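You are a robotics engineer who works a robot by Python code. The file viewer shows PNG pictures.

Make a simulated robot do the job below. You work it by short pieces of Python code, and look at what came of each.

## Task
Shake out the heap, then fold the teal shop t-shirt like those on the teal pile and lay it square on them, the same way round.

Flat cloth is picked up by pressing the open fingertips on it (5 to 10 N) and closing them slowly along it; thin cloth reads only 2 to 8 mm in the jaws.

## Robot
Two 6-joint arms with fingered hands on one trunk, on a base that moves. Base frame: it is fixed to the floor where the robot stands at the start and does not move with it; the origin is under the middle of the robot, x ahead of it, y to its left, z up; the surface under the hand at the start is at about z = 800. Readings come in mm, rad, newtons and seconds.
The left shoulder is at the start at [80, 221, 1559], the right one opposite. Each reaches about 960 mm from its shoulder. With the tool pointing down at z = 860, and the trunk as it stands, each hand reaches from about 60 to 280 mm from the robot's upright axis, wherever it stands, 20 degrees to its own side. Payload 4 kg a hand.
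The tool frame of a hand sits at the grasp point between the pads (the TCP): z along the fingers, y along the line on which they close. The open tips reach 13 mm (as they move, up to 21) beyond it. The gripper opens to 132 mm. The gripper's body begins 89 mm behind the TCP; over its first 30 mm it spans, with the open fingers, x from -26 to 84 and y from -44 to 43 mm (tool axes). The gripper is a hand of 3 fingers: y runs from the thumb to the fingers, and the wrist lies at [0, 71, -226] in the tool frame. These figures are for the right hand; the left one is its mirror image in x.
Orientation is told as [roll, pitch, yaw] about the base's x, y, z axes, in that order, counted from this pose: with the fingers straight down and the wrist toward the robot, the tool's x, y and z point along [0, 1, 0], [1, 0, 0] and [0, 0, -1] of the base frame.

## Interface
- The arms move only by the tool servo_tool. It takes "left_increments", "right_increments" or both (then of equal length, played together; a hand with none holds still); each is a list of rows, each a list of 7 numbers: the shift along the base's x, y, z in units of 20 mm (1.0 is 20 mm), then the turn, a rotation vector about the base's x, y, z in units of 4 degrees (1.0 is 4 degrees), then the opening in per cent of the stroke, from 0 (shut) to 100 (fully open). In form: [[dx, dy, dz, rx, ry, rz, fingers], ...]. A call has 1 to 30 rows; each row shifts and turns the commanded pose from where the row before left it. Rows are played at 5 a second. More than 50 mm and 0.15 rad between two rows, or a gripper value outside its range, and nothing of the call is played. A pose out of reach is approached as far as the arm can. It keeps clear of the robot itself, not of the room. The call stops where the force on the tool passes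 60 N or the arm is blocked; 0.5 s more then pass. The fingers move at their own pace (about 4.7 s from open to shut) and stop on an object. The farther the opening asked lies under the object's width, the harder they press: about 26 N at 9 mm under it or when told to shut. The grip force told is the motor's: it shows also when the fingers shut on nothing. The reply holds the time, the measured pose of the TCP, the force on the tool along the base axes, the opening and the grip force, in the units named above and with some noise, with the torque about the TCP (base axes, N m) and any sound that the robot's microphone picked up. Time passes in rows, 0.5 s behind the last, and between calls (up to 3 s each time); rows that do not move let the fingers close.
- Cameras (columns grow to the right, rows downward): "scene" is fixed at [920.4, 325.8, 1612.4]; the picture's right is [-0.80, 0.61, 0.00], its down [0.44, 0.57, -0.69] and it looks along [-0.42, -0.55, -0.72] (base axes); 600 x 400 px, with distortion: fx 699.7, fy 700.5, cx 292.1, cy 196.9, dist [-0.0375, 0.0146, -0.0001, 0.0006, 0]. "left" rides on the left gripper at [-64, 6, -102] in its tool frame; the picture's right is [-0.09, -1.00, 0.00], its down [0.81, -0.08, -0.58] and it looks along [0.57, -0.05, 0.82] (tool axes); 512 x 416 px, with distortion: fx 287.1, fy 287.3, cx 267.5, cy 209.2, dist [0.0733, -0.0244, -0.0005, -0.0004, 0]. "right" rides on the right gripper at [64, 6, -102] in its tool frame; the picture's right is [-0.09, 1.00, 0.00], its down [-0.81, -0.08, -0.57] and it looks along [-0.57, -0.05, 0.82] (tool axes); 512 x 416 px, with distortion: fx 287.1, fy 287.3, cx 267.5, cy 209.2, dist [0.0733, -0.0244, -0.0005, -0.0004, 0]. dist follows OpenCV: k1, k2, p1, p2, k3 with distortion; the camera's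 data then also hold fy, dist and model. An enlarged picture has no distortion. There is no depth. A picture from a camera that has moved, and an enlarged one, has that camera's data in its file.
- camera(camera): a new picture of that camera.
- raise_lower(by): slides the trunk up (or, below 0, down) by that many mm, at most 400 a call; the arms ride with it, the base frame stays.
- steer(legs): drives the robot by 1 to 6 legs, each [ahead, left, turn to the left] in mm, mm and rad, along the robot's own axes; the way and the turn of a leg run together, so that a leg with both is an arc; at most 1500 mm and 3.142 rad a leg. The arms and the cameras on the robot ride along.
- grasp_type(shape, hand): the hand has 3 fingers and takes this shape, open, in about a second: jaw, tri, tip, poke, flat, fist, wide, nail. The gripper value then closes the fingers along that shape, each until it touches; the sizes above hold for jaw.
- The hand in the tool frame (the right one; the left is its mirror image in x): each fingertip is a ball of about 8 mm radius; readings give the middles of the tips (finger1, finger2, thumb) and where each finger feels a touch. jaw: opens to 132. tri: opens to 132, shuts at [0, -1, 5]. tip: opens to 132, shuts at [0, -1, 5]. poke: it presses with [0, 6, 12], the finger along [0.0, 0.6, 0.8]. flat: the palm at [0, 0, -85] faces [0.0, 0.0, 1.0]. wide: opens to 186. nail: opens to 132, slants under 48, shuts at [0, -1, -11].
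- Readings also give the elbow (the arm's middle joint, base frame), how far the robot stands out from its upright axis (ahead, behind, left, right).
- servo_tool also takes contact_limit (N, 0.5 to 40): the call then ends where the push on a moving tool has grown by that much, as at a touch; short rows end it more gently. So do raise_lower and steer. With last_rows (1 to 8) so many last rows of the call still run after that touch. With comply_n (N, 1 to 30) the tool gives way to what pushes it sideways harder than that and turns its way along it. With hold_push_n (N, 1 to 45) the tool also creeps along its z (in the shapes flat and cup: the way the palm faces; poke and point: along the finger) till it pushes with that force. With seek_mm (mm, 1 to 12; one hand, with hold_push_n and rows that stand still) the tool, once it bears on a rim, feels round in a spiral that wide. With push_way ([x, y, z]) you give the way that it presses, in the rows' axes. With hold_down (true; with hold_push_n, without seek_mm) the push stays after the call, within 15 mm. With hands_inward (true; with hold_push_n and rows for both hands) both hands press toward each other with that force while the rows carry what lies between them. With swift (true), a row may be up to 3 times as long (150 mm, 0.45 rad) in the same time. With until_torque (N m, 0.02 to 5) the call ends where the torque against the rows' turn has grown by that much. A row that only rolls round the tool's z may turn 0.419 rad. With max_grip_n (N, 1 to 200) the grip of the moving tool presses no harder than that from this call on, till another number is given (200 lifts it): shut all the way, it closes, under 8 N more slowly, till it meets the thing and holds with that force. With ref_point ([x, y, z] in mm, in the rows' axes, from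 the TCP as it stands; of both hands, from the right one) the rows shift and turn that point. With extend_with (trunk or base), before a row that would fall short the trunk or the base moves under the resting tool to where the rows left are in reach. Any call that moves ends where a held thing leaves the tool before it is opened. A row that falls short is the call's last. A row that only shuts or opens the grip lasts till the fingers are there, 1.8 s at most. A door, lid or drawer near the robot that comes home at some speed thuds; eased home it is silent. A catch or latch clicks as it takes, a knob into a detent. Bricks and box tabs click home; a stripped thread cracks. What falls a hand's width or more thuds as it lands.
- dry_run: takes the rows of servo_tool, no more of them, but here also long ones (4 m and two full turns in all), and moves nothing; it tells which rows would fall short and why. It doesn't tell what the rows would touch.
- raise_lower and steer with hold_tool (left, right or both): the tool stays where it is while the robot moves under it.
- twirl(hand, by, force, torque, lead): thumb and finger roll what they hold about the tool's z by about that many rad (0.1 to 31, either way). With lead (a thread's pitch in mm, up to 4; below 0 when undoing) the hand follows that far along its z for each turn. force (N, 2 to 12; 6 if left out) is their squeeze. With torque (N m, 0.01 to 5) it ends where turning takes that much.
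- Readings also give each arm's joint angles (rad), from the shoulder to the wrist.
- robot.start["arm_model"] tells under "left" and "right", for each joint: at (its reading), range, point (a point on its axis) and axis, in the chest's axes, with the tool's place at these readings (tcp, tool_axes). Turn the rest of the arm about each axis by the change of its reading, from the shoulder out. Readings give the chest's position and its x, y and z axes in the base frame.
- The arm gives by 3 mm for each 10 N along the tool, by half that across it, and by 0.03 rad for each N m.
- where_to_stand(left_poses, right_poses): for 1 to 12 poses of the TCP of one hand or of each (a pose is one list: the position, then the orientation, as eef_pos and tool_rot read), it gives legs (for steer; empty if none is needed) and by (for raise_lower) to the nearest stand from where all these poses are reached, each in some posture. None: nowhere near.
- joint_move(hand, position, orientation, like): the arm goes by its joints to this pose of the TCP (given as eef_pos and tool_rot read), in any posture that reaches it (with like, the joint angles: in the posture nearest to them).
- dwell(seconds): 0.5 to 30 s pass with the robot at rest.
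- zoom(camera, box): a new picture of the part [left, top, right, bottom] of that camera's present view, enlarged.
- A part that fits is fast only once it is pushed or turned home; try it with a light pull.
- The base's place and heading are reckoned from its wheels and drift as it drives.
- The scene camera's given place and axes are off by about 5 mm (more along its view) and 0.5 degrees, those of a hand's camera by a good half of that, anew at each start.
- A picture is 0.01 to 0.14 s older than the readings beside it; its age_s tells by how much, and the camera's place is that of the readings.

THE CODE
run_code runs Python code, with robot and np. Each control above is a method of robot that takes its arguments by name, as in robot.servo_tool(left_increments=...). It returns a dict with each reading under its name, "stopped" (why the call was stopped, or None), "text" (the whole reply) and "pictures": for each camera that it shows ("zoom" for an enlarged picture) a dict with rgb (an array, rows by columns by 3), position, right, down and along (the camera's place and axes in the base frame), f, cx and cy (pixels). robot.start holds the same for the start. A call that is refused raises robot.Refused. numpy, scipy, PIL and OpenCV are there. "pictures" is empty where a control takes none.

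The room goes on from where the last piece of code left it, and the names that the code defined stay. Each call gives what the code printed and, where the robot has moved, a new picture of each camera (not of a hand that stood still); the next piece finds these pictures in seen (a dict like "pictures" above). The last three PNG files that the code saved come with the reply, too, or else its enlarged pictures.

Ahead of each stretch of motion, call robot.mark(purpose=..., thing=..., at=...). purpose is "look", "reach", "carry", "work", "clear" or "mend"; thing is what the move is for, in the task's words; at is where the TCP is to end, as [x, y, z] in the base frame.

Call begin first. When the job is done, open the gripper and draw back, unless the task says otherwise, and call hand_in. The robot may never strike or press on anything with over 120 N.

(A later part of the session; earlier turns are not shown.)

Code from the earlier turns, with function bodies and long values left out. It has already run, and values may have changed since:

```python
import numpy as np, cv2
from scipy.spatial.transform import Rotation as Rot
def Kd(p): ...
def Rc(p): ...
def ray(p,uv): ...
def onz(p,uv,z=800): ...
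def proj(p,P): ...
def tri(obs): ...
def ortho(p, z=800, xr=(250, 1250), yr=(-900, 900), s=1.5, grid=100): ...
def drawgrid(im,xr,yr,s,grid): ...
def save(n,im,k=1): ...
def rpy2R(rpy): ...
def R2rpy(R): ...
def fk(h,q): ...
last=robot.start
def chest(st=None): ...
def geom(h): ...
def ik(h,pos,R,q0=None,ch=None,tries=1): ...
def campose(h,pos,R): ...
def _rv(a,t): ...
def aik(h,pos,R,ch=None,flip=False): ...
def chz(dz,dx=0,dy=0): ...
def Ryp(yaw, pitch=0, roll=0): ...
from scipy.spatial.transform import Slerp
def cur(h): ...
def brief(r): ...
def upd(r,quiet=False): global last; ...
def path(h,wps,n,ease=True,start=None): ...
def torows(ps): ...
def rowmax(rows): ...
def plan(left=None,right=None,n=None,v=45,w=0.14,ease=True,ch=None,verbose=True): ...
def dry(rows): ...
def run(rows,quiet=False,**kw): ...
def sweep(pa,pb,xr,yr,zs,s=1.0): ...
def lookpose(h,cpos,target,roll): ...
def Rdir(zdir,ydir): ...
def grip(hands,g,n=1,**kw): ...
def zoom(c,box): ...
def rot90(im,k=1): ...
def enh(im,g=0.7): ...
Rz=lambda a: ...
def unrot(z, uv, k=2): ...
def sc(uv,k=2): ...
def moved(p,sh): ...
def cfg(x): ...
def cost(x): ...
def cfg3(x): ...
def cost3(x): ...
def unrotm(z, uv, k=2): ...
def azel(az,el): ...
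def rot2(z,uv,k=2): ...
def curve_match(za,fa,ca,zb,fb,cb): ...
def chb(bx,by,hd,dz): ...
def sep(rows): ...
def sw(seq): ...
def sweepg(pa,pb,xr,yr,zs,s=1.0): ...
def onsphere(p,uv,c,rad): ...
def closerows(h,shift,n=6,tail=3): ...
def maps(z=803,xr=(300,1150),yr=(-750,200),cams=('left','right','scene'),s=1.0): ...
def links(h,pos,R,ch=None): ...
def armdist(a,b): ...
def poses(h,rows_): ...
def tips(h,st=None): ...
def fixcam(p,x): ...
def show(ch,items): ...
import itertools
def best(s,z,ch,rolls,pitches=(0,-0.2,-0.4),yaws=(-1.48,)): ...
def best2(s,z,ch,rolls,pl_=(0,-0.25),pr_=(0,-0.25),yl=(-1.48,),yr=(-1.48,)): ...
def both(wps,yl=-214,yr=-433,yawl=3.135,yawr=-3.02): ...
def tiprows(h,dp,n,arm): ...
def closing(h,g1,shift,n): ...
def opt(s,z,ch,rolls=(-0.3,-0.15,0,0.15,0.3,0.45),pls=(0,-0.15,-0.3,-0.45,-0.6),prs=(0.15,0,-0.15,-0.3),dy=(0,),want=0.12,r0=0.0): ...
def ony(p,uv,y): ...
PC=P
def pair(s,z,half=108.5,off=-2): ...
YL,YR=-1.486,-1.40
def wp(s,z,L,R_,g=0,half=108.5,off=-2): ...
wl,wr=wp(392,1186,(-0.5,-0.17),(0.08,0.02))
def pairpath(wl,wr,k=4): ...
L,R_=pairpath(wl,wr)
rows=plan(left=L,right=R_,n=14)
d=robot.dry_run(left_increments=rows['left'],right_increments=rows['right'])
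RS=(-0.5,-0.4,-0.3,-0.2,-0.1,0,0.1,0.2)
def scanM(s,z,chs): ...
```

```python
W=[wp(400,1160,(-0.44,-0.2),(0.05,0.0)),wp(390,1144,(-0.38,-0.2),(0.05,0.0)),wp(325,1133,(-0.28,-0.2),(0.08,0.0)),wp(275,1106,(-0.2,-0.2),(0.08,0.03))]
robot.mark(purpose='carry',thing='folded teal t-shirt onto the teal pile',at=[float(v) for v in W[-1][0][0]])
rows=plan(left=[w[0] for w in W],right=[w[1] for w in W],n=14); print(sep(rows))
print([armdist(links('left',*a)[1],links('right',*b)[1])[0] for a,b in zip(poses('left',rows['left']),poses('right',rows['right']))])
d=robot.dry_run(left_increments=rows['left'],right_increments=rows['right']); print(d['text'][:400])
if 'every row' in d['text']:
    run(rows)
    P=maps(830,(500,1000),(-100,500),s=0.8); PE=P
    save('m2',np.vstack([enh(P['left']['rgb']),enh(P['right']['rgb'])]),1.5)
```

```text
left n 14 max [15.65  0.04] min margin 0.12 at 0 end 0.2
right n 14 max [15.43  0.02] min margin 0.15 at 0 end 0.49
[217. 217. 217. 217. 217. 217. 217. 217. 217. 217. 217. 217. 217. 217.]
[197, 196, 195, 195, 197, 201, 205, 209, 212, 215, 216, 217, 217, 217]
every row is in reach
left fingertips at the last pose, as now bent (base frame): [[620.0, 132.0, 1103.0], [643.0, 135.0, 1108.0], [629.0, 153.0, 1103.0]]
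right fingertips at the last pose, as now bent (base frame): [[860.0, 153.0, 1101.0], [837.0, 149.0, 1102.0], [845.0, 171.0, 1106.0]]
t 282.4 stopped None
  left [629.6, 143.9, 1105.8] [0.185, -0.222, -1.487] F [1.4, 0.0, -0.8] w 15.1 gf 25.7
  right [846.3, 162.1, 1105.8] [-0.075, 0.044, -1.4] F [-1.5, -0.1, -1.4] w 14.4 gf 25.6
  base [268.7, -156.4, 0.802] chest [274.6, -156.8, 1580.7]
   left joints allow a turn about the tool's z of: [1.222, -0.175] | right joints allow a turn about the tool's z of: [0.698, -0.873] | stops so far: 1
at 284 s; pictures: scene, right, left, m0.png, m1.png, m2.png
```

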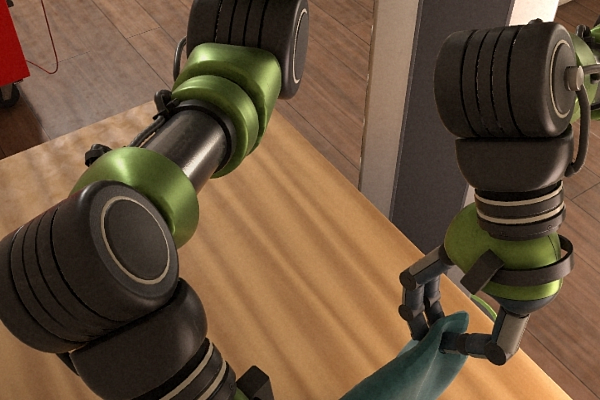

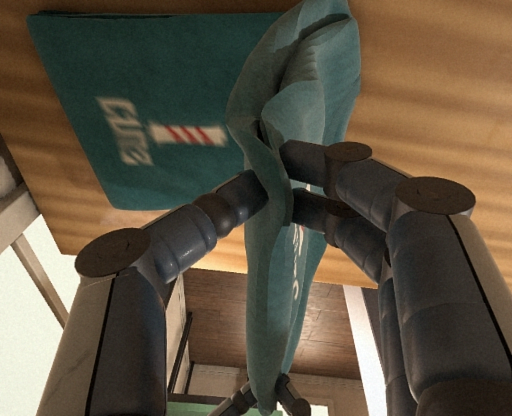

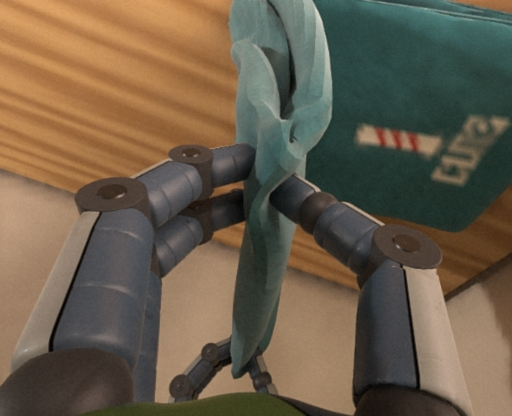

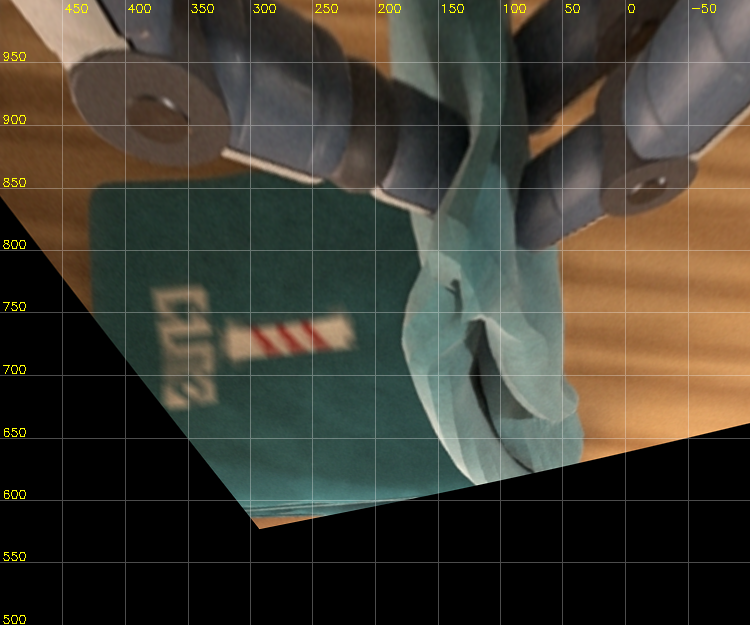

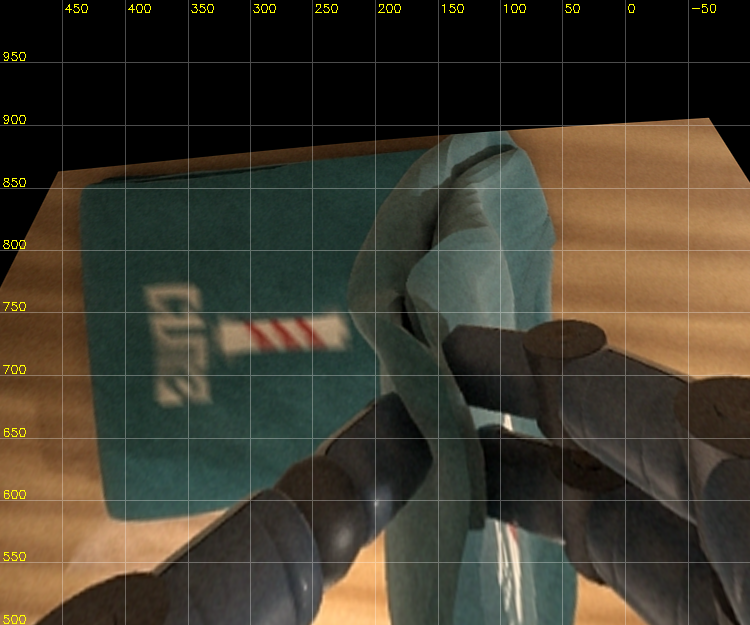

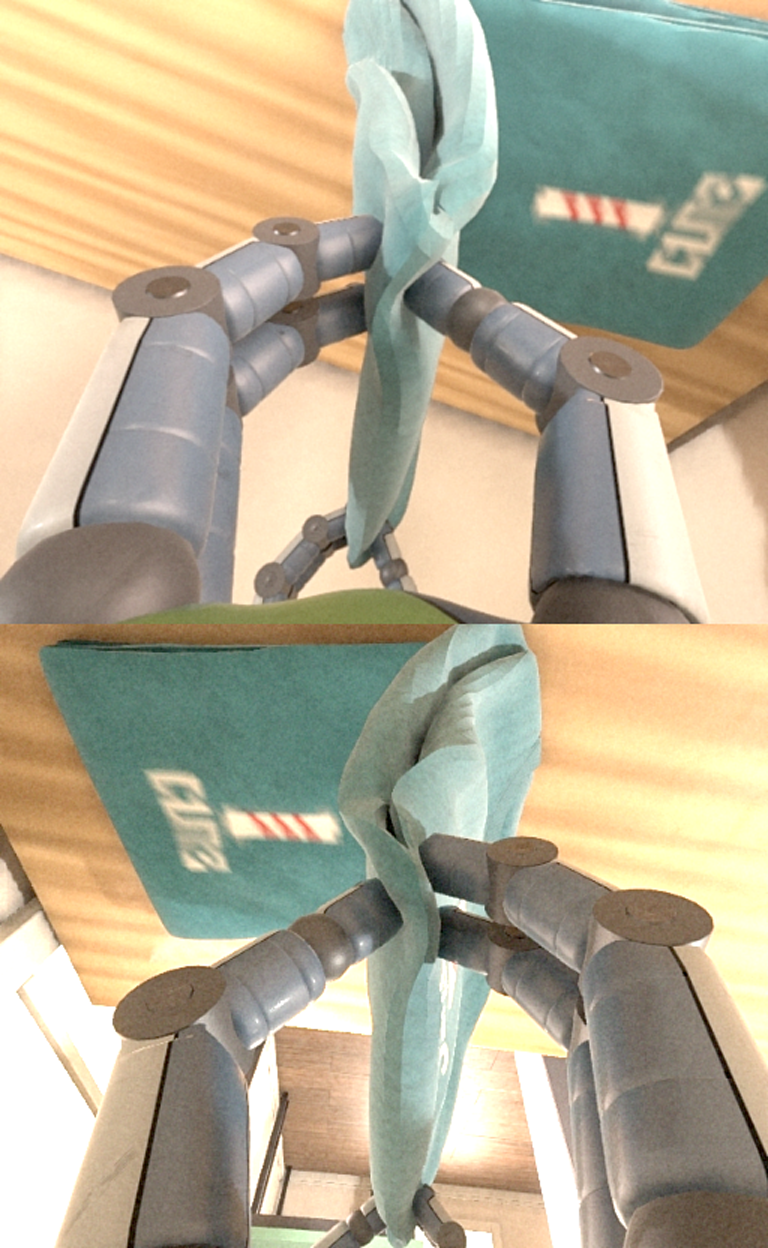

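```python
W=[wp(220,1055,(-0.2,-0.2),(0.06,0.08)),wp(165,997,(-0.25,-0.2),(0.05,0.15))]
robot.mark(purpose='carry',thing='folded teal t-shirt onto the teal pile',at=[float(v) for v in W[-1][0][0]])
rows=plan(left=[w[0] for w in W],right=[w[1] for w in W],n=10); print(sep(rows))
d=robot.dry_run(left_increments=rows['left'],right_increments=rows['right']); print(d['text'][:400])
if 'every row' in d['text']:
    run(rows)
    P=maps(835,(500,1000),(-100,500),s=0.8); PF=P
    save('m2',np.vstack([enh(P['left']['rgb']),enh(P['right']['rgb'])]),1.5)
```

```text
left n 10 max [1.932e+01 1.000e-02] min margin 0.21 at 0 end 0.63
right n 10 max [19.37  0.02] min margin 0.38 at 9 end 0.38
[217. 217. 217. 217. 217. 217. 217. 217. 217. 217.]
every row is in reach
left fingertips at the last pose, as now bent (base frame): [[612.0, 241.0, 994.0], [635.0, 244.0, 999.0], [621.0, 262.0, 994.0]]
right fingertips at the last pose, as now bent (base frame): [[852.0, 264.0, 992.0], [828.0, 260.0, 991.0], [836.0, 281.0, 998.0]]
t 286.5 stopped None
  left [621.1, 253.5, 997.4] [0.227, -0.216, -1.483] F [1.3, 0.2, -0.9] w 15.1 gf 26.0
  right [837.4, 272.3, 997.1] [-0.025, 0.152, -1.4] F [-1.0, -0.8, -0.1] w 14.4 gf 25.9
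  base [268.8, -156.4, 0.802] chest [274.5, -156.2, 1580.7]
   left joints allow a turn about the tool's z of: [1.047, -1.047] | right joints allow a turn about the tool's z of: [0.698, -0.698] | stops so far: 1
at 287 s; pictures: scene, right, left, m0.png, m1.png, m2.png
```

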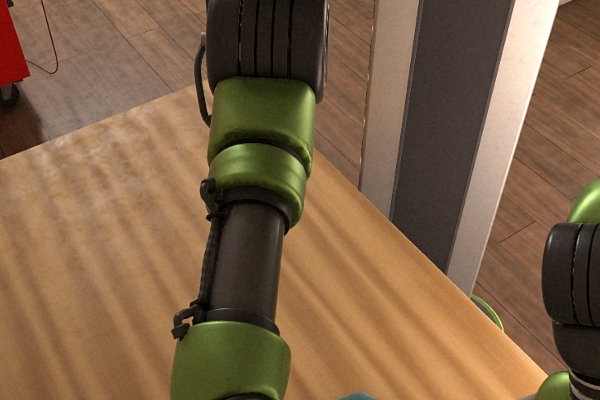

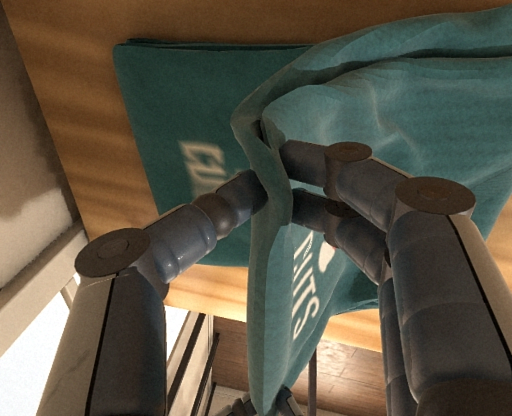

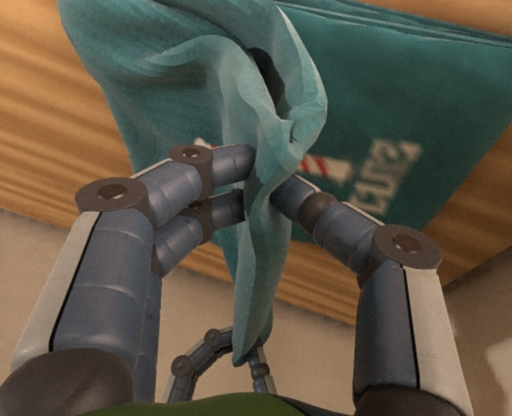

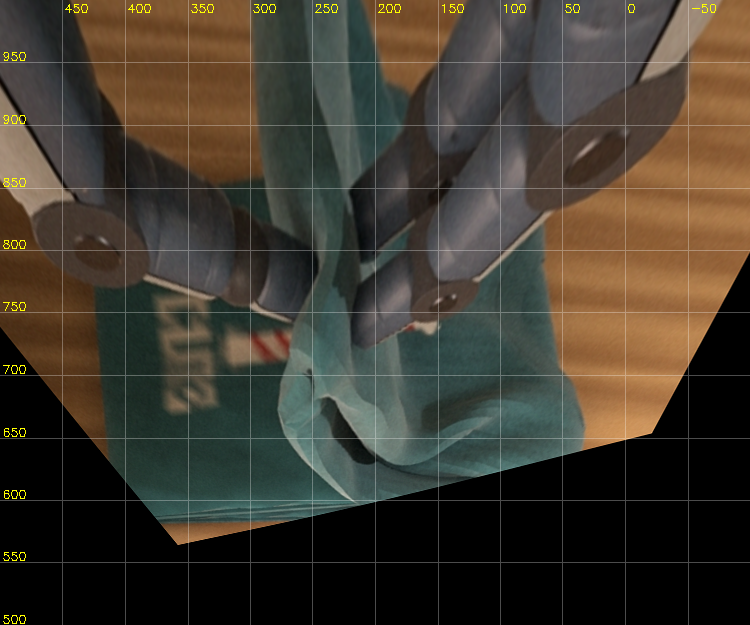

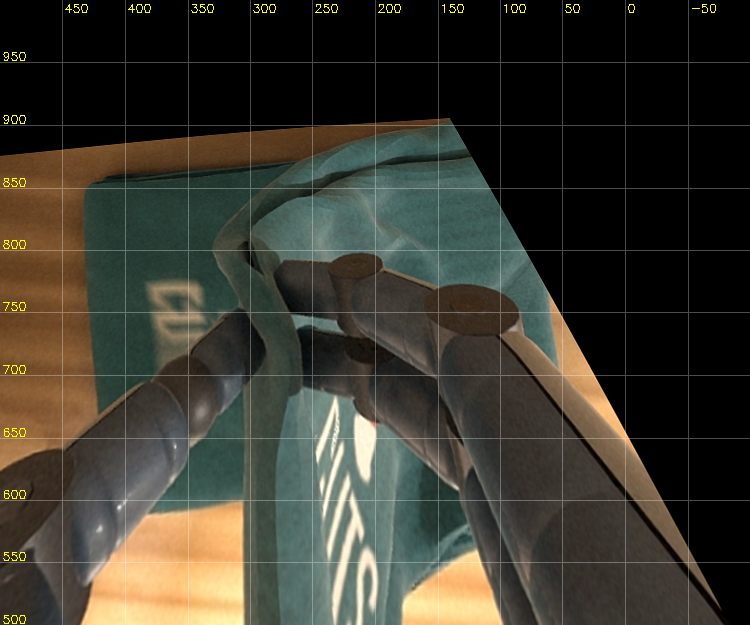

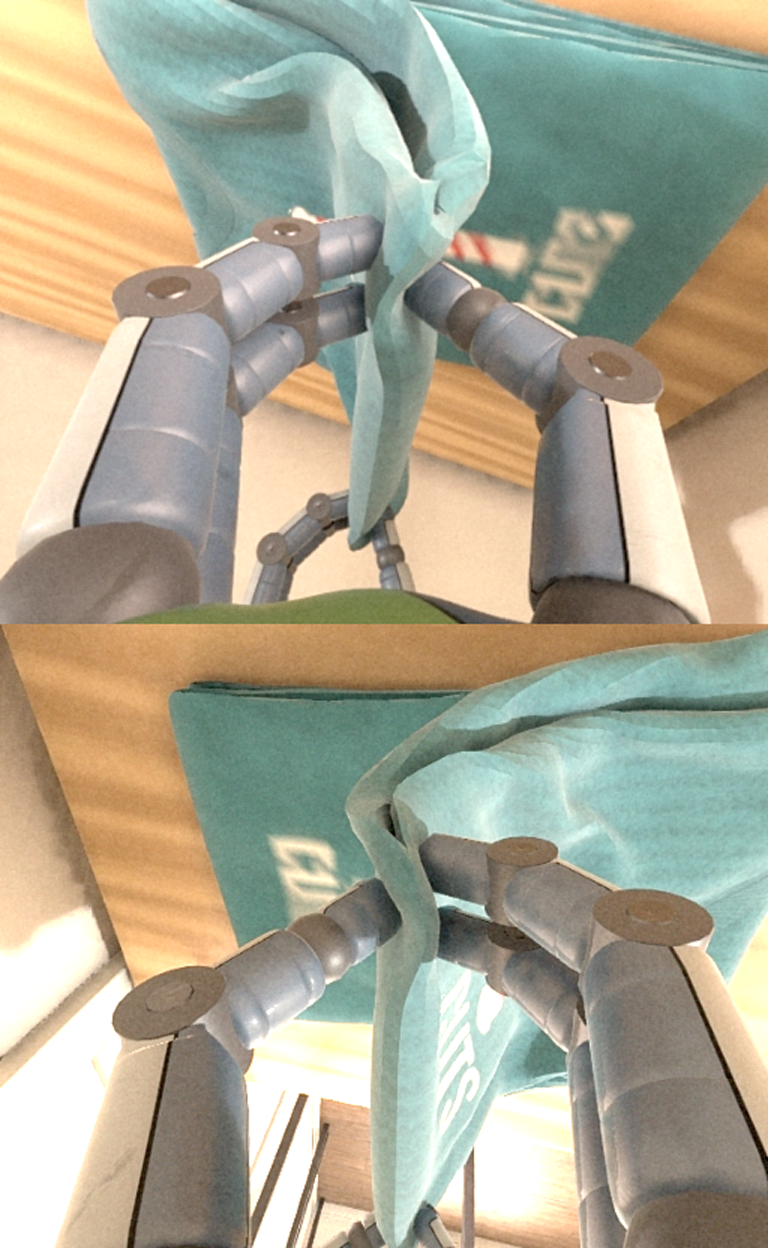

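```python
robot.mark(purpose='carry',thing='folded teal t-shirt onto the teal pile',at=[621,253,997])
bx,by,hd=last['robot x, y, heading']; dv=Rz(-hd)[:2,:2]@(np.array([280,40])-np.array([bx,by])); print(dv)
r=robot.steer(legs=[[float(dv[0]),float(dv[1]),0.0]],hold_tool='both'); upd(r)
if not r['stopped']:
    r=robot.raise_lower(by=-110,hold_tool='both'); upd(r)
P=maps(828,(500,1000),(-50,500),s=0.7); PG=P
save('m2',np.vstack([enh(P['left']['rgb']),enh(P['right']['rgb'])]),1.5)
```

```text
[148.94915146 128.5011684 ]
t 291.2 stopped None
  left [619.7, 252.5, 997.1] [0.227, -0.215, -1.483] F [1.7, 0.5, -1.0] w 15.1 gf 26.3
  right [836.3, 270.9, 997.3] [-0.025, 0.152, -1.4] F [-1.1, -0.9, -0.1] w 14.5 gf 26.1
  base [282.3, 39.6, 0.801] chest [284.5, 38.3, 1580.7]
   stops so far: 1
t 293.5 stopped None
  left [619.7, 252.2, 997.9] [0.227, -0.215, -1.483] F [1.8, -0.3, -1.4] w 15.1 gf 26.0
  right [835.9, 270.7, 997.9] [-0.025, 0.152, -1.4] F [-1.8, -0.4, -0.1] w 14.5 gf 25.6
  base [282.3, 39.5, 0.801] chest [284.3, 38.1, 1470.7]
   stops so far: 1
at 293 s; pictures: scene, m0.png, m1.png, m2.png
```

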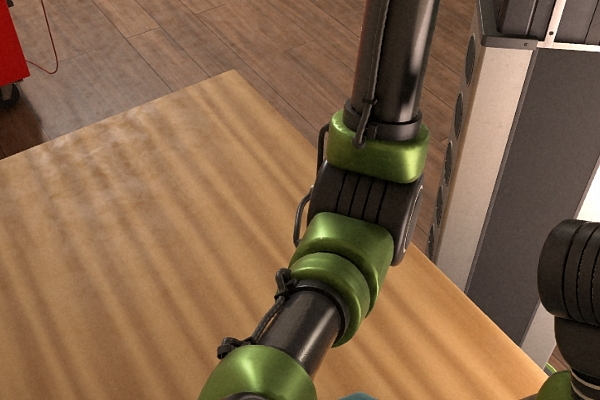

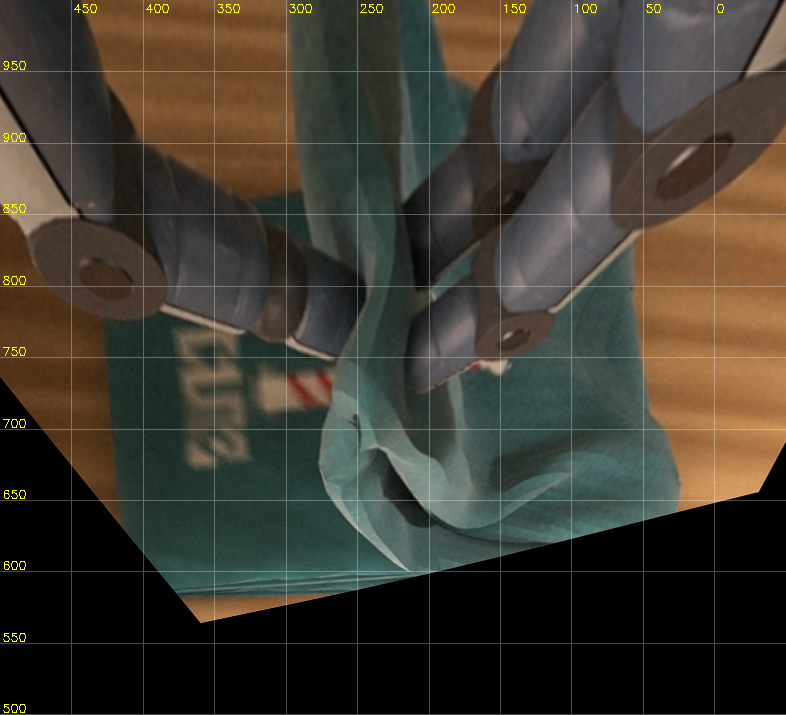

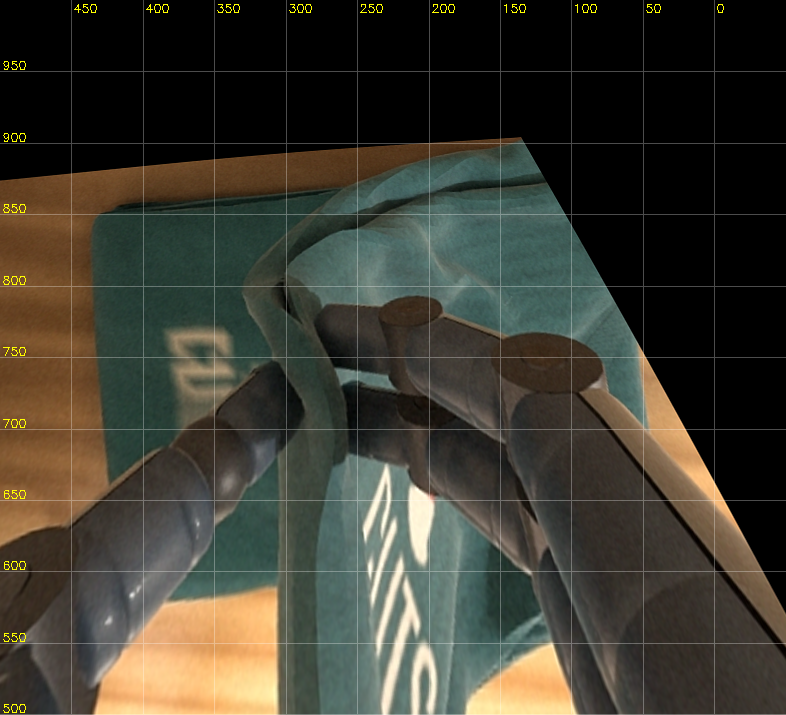

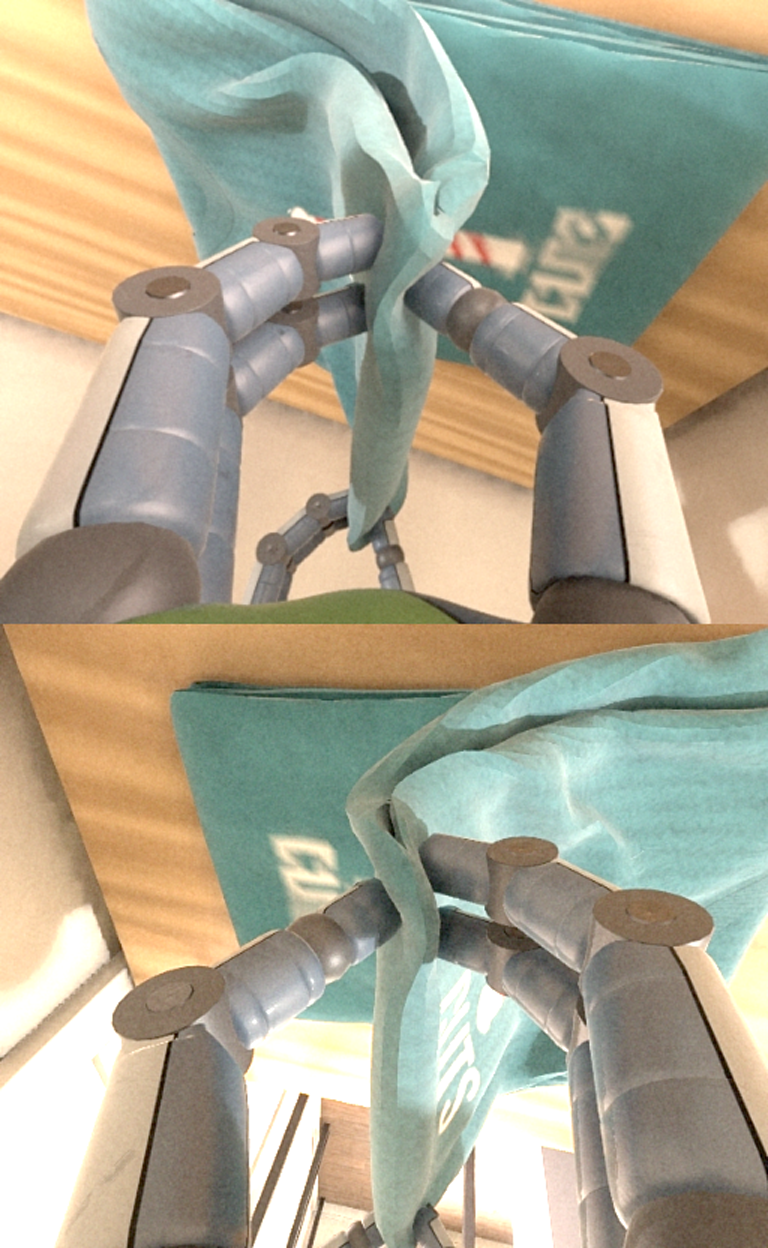

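```python
save('m0',ortho(PG['right'],800,(350,950),(350,750),0.8,50)); save('m1',ortho(PC['right'],800,(350,1150),(350,750),1.0,50))
W=[wp(105,942,(-0.18,-0.3),(0.03,-0.05)),wp(58,893,(-0.1,-0.38),(0.0,-0.22)),wp(26,858,(-0.06,-0.42),(0.0,-0.35))]
rows=plan(left=[w[0] for w in W],right=[w[1] for w in W],n=13); print(sep(rows))
print([armdist(links('left',*a)[1],links('right',*b)[1])[0] for a,b in zip(poses('left',rows['left']),poses('right',rows['right']))])
d=robot.dry_run(left_increments=rows['left'],right_increments=rows['right']); print(d['text'][:600])
```

```text
left n 13 max [18.01  0.03] min margin 0.13 at 0 end 0.48
right n 13 max [18.02  0.05] min margin 0.15 at 12 end 0.15
[217. 217. 217. 217. 217. 217. 217. 217. 217. 217. 217. 217. 217.]
[214, 214, 215, 216, 216, 214, 211, 207, 204, 201, 198, 197, 197]
every row is in reach
left fingertips at the last pose, as now bent (base frame): [[598.0, 380.0, 859.0], [622.0, 383.0, 859.0], [609.0, 401.0, 853.0]]
right fingertips at the last pose, as now bent (base frame): [[840.0, 401.0, 857.0], [816.0, 397.0, 858.0], [824.0, 419.0, 854.0]]
at 293 s; pictures: scene, m0.png, m1.png
```

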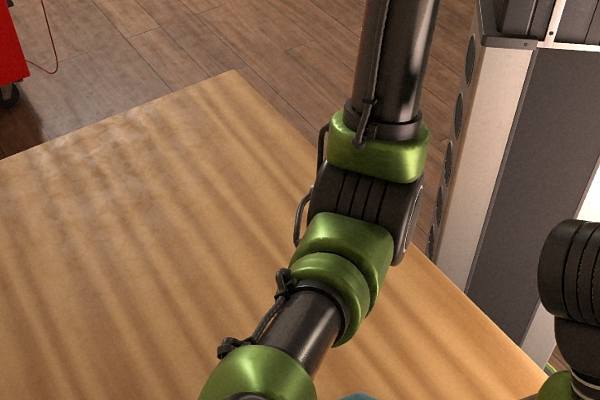

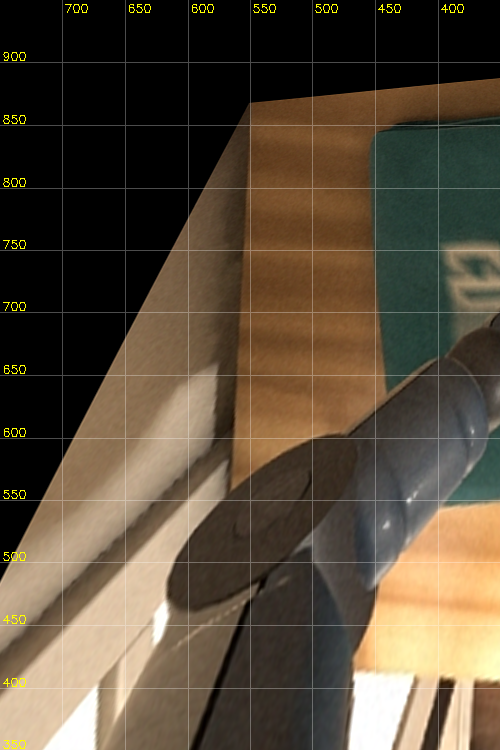

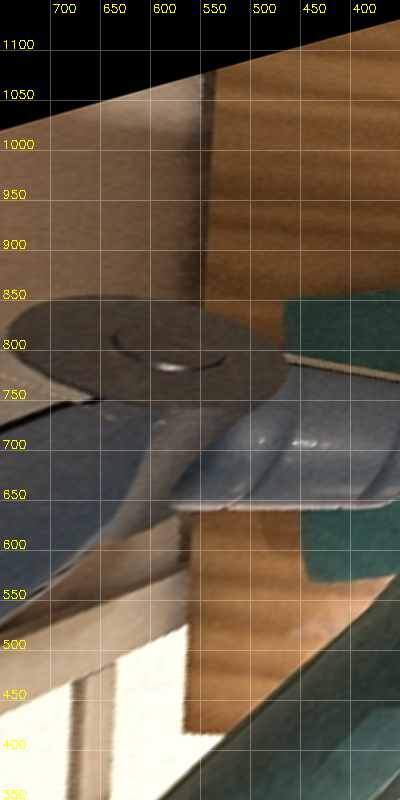

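```python
robot.mark(purpose='carry',thing='folded teal t-shirt onto the teal pile',at=[float(v) for v in W[-1][0][0]])
run(rows)
P=maps(838,(520,950),(0,500),s=0.6); PH=P
save('m2',np.vstack([enh(P['left']['rgb']),enh(P['right']['rgb'])]),1.5)
```

```text
t 296.6 stopped None
  left [609.3, 390.7, 859.0] [0.028, -0.426, -1.477] F [1.6, -2.9, 4.2] w 15.1 gf 26.0
  right [825.5, 409.8, 860.0] [-0.058, -0.349, -1.391] F [-0.3, -4.4, 4.2] w 14.8 gf 25.8
  base [282.3, 39.4, 0.8] chest [283.2, 37.4, 1471.2]
   left joints allow a turn about the tool's z of: [1.047, -0.873] | right joints allow a turn about the tool's z of: [0.524, -0.349] | stops so far: 1
at 298 s; pictures: scene, right, left, m0.png, m1.png, m2.png
```

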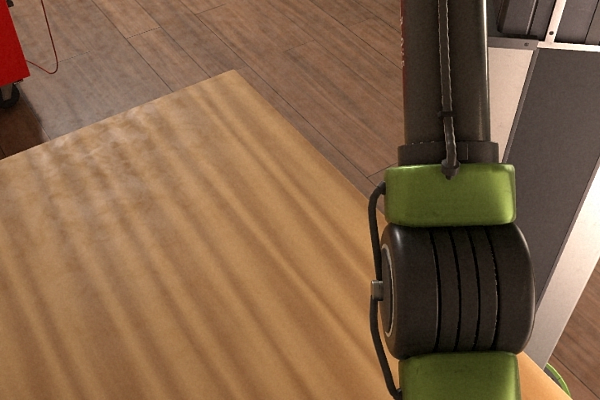

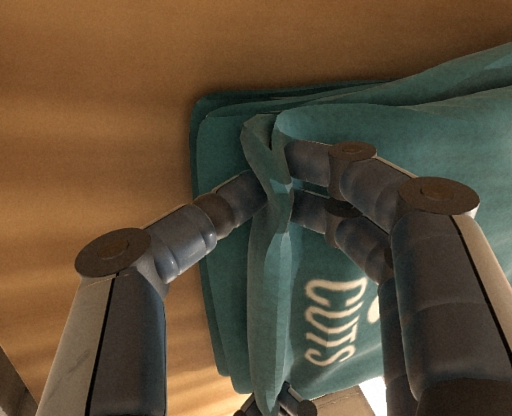

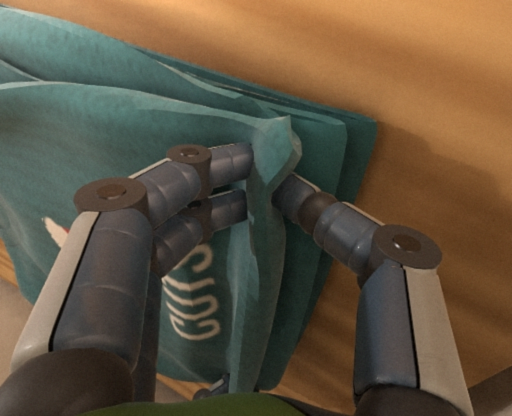

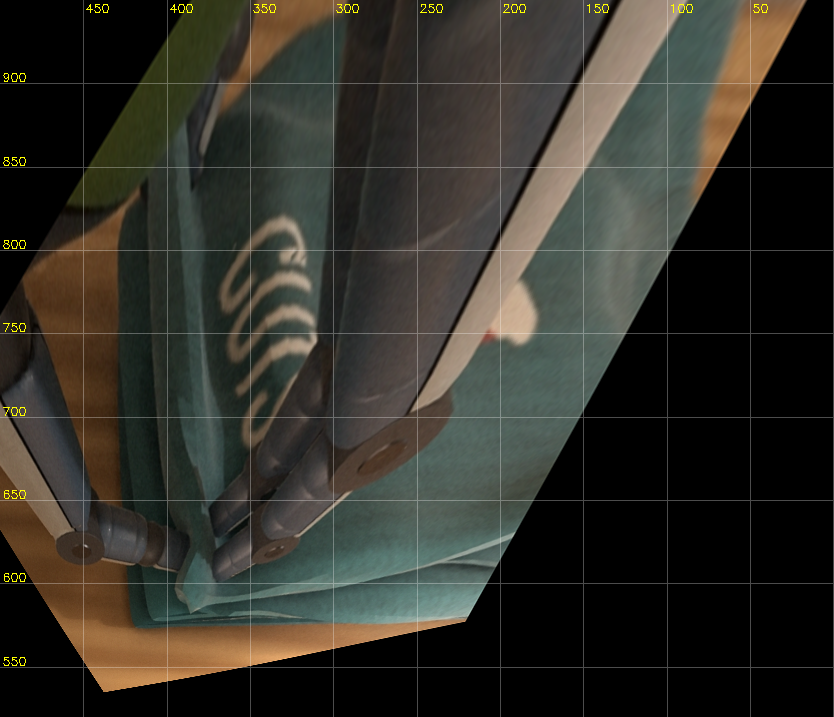

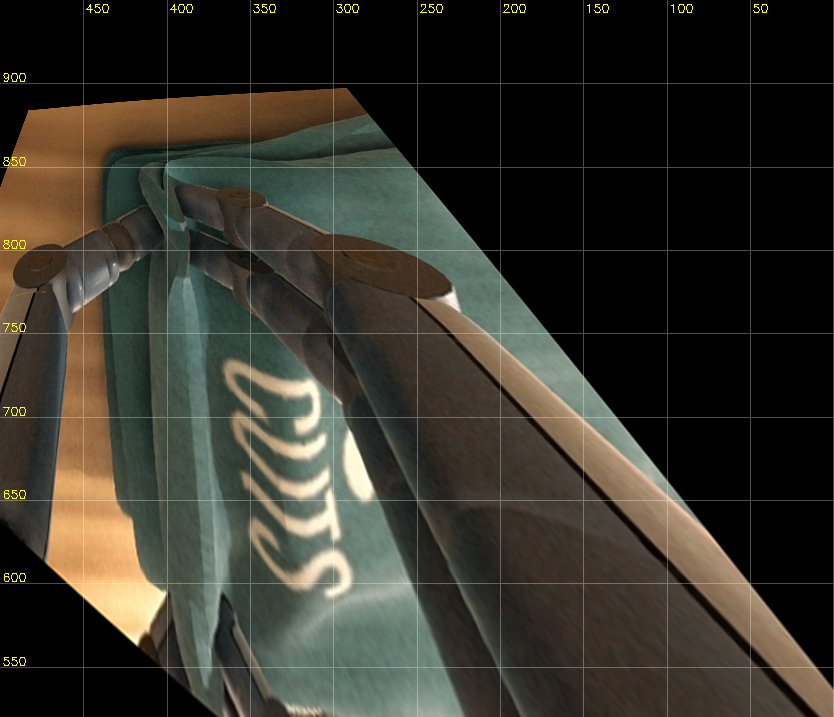

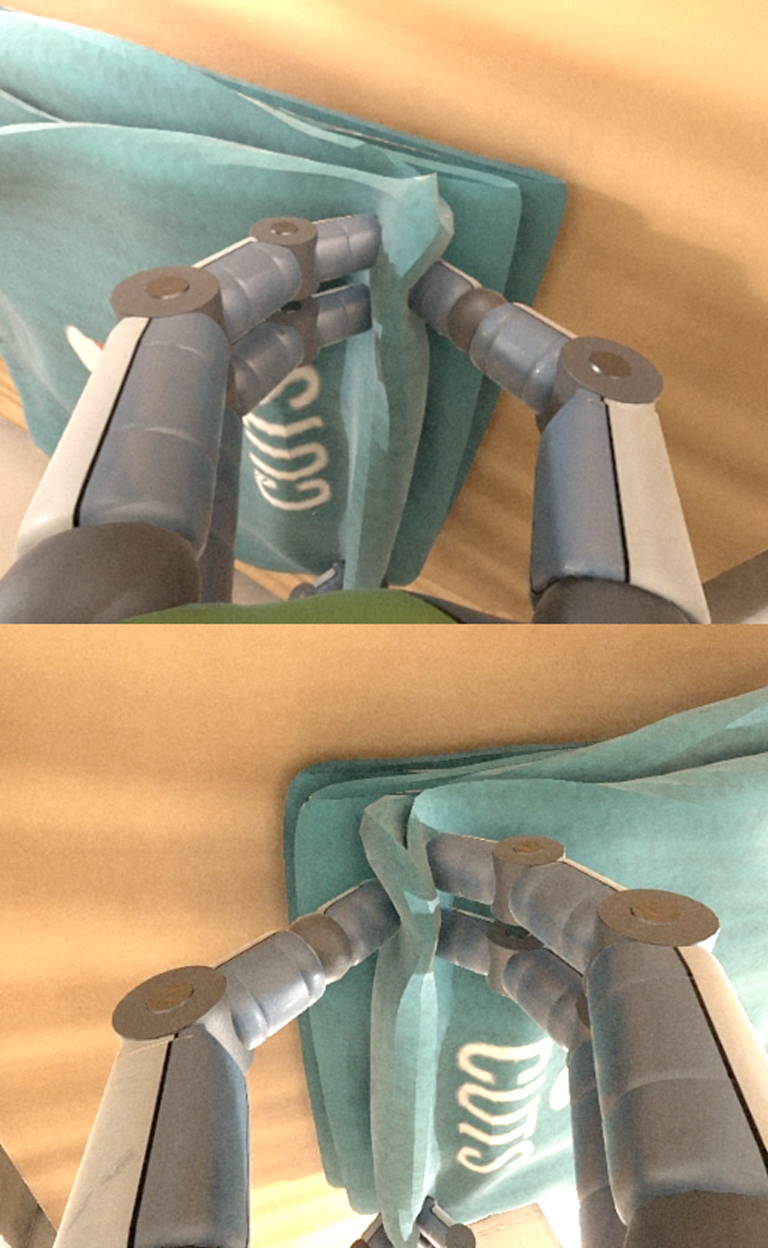

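```python
W=[wp(24,863,(-0.06,-0.40),(0.0,-0.33),24),wp(-8,866,(-0.04,-0.22),(0.0,-0.15),24),wp(-22,878,(-0.04,-0.12),(0.0,-0.05),24),wp(-15,925,(-0.06,-0.1),(0.0,0.0),24)]
fr=[0.3,0.62,0.78,1]
robot.mark(purpose='clear',thing='folded teal t-shirt on the teal pile',at=[float(v) for v in W[-1][0][0]])
rows=plan(left=[w[0]+(f,) for w,f in zip(W,fr)],right=[w[1]+(f,) for w,f in zip(W,fr)],n=15,ease=False)
for h in rows:
    for i in range(4): rows[h][i][6]=min(24,16+4*i)
print([armdist(links('left',*a)[1],links('right',*b)[1])[0] for a,b in zip(poses('left',rows['left']),poses('right',rows['right']))])
d=robot.dry_run(left_increments=rows['left'],right_increments=rows['right']); print(d['text'][:600])
if 'every row' in d['text']:
    run(rows)
    P=maps(850,(520,950),(0,500),s=0.6); PI=P
    save('m2',np.vstack([enh(P['left']['rgb']),enh(P['right']['rgb'])]),1.5)
```

```text
left n 15 max [18.9   0.04] min margin 0.4 at 14 end 0.4
right n 15 max [18.9   0.04] min margin 0.15 at 0 end 0.72
[197, 197, 196, 196, 195, 193, 192, 191, 190, 189, 189, 188, 189, 190, 191]
every row is in reach
left fingertips at the last pose, as now bent (base frame): [[595.0, 422.0, 921.0], [619.0, 424.0, 922.0], [605.0, 444.0, 922.0]]
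right fingertips at the last pose, as now bent (base frame): [[836.0, 442.0, 918.0], [812.0, 439.0, 918.0], [821.0, 461.0, 922.0]]
t 302.7 stopped None
  left [604.8, 434.0, 923.9] [0.042, -0.101, -1.487] F [0.1, 0.5, -0.4] w 32.2 gf 0.1
  right [821.3, 451.8, 922.8] [-0.005, 0.003, -1.401] F [-0.4, -0.2, -0.1] w 30.4 gf 0.0
  base [282.3, 39.5, 0.801] chest [284.2, 39.1, 1471.1]
   left joints allow a turn about the tool's z of: [1.047, -0.698] | right joints allow a turn about the tool's z of: [0.524, -1.222] | stops so far: 1
at 303 s; pictures: scene, right, left, m0.png, m1.png, m2.png
```

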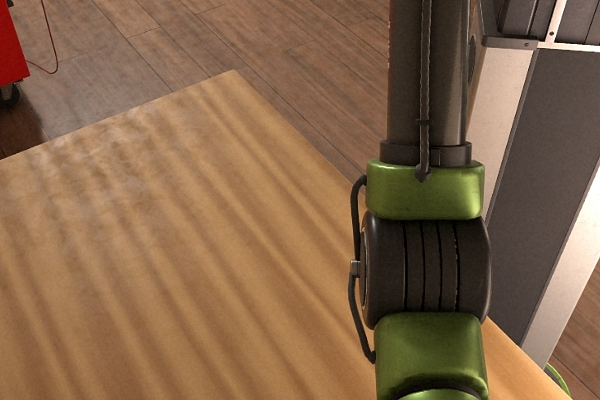

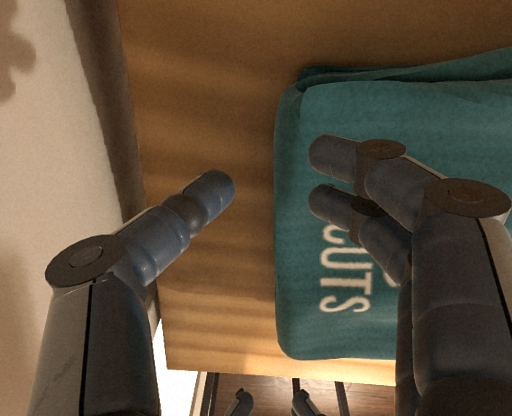

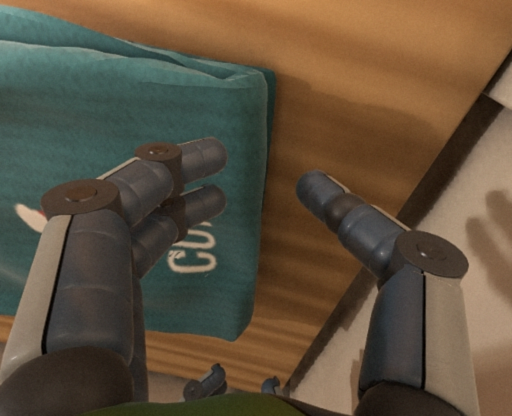

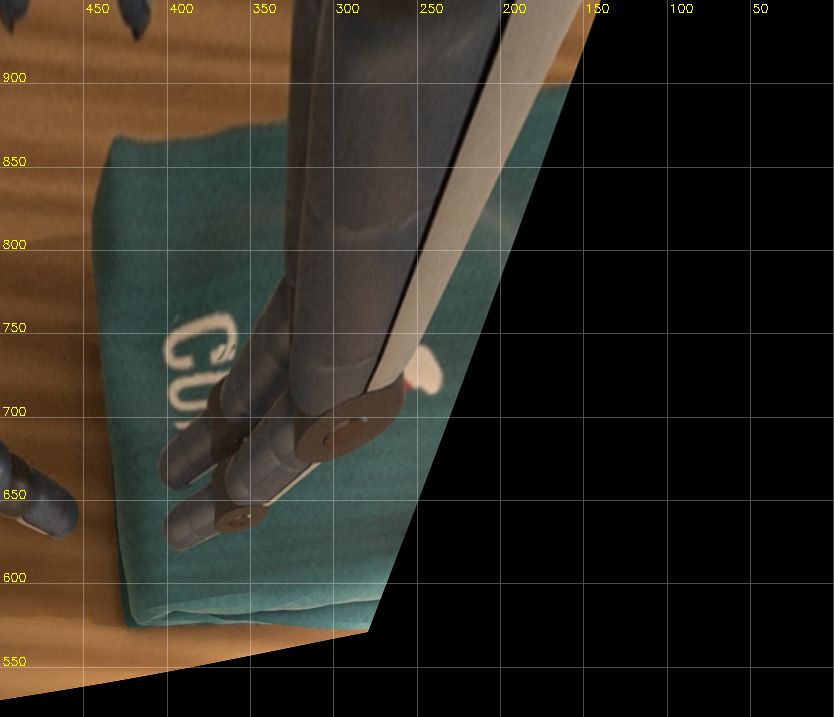

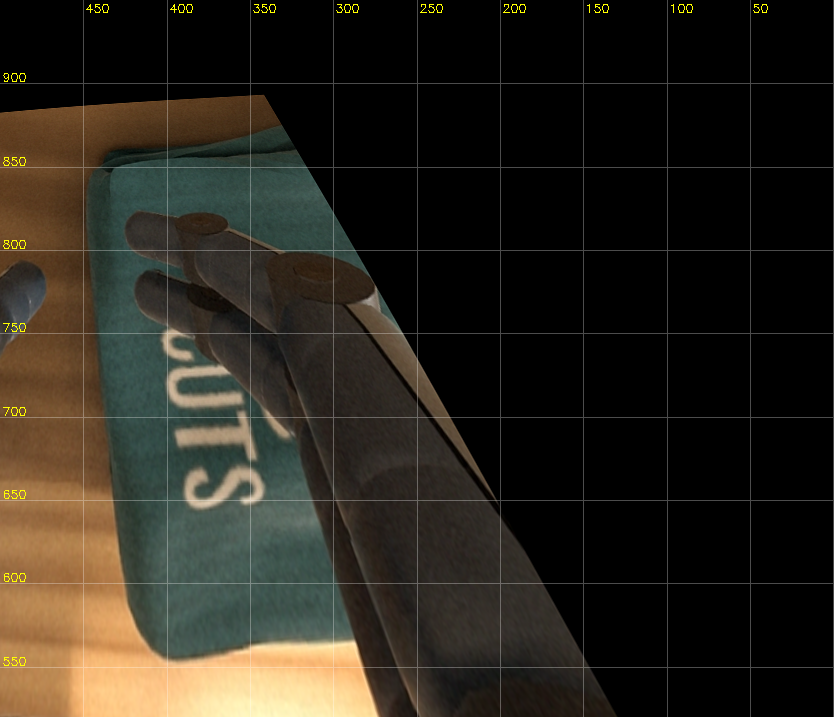

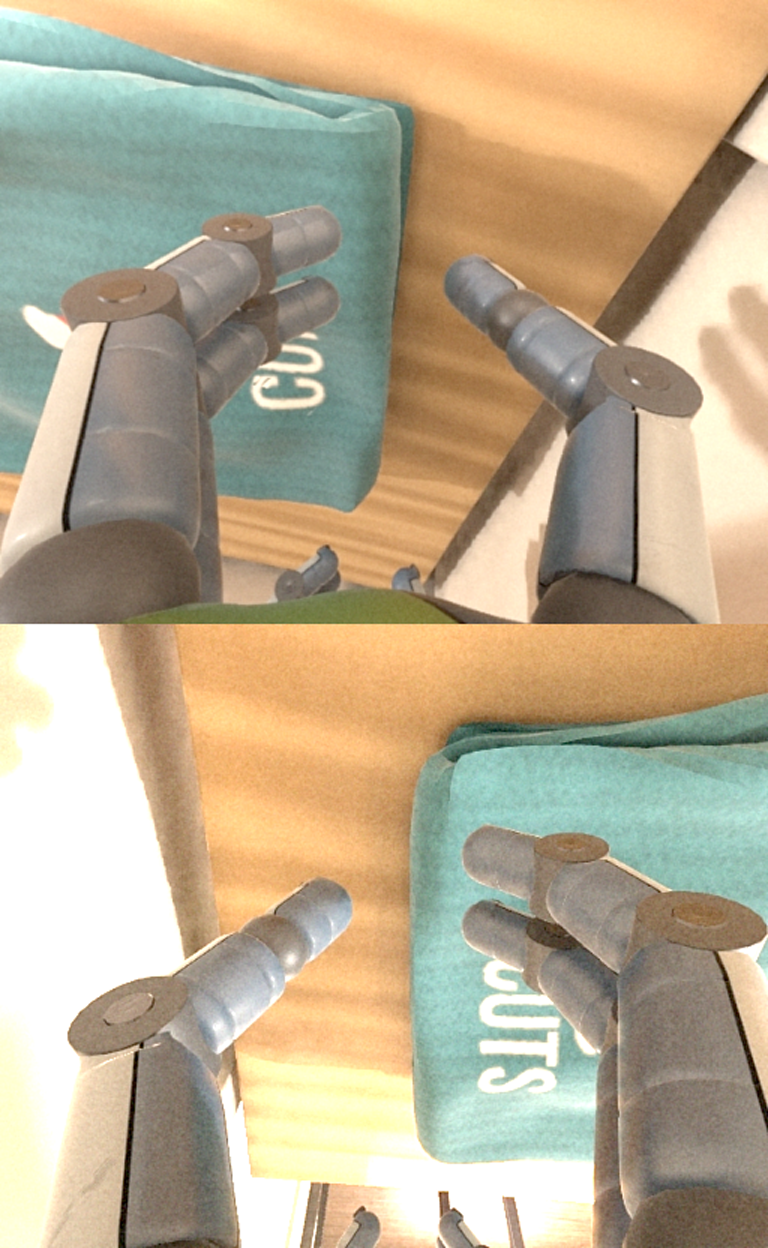

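```python
W=[wp(175,1000,(-0.2,-0.2),(0.1,0.15),85,half=150)]
robot.mark(purpose='clear',thing='folded teal t-shirt on the teal pile',at=[float(W[-1][0][0][0]),float(W[-1][0][0][1]),1110.0])
rows=plan(left=[w[0] for w in W],right=[w[1] for w in W],n=12)
print([armdist(links('left',*a)[1],links('right',*b)[1])[0] for a,b in zip(poses('left',rows['left']),poses('right',rows['right']))])
d=robot.dry_run(left_increments=rows['left'],right_increments=rows['right']); print(d['text'][:600])
if 'every row' in d['text']:
    run(rows,quiet=True); PJ0={c:robot.camera(camera=c)['pictures'][c] for c in('left','right')}
    r=robot.raise_lower(by=110); upd(r)
    P=maps(855,(520,950),(0,500),s=0.55); PJ=P
    save('m2',np.vstack([enh(P['left']['rgb']),enh(P['right']['rgb'])]),1.5)
```

```text
left n 12 max [2.102e+01 2.000e-02] min margin 0.05 at 11 end 0.05
right n 12 max [2.1e+01 2.0e-02] min margin 0.38 at 11 end 0.38
[193, 199, 207, 214, 221, 227, 231, 236, 237, 238, 235, 233]
every row is in reach
left fingertips at the last pose, as now bent (base frame): [[573.0, 214.0, 998.0], [596.0, 217.0, 1002.0], [580.0, 263.0, 990.0]]
right fingertips at the last pose, as now bent (base frame): [[896.0, 246.0, 989.0], [872.0, 241.0, 991.0], [876.0, 291.0, 999.0]]
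t 307.6 stopped None
  left [581.7, 239.6, 1108.4] [0.183, -0.215, -1.491] F [0.9, 0.4, -1.2] w 113.5 gf 0.0
  right [880.8, 265.7, 1108.8] [-0.07, 0.164, -1.4] F [-1.0, -1.1, -0.5] w 113.0 gf 0.0
  base [282.3, 39.5, 0.801] chest [284.5, 38.2, 1581.4]
   stops so far: 1
at 308 s; pictures: scene, right, left, m0.png, m1.png, m2.png
```

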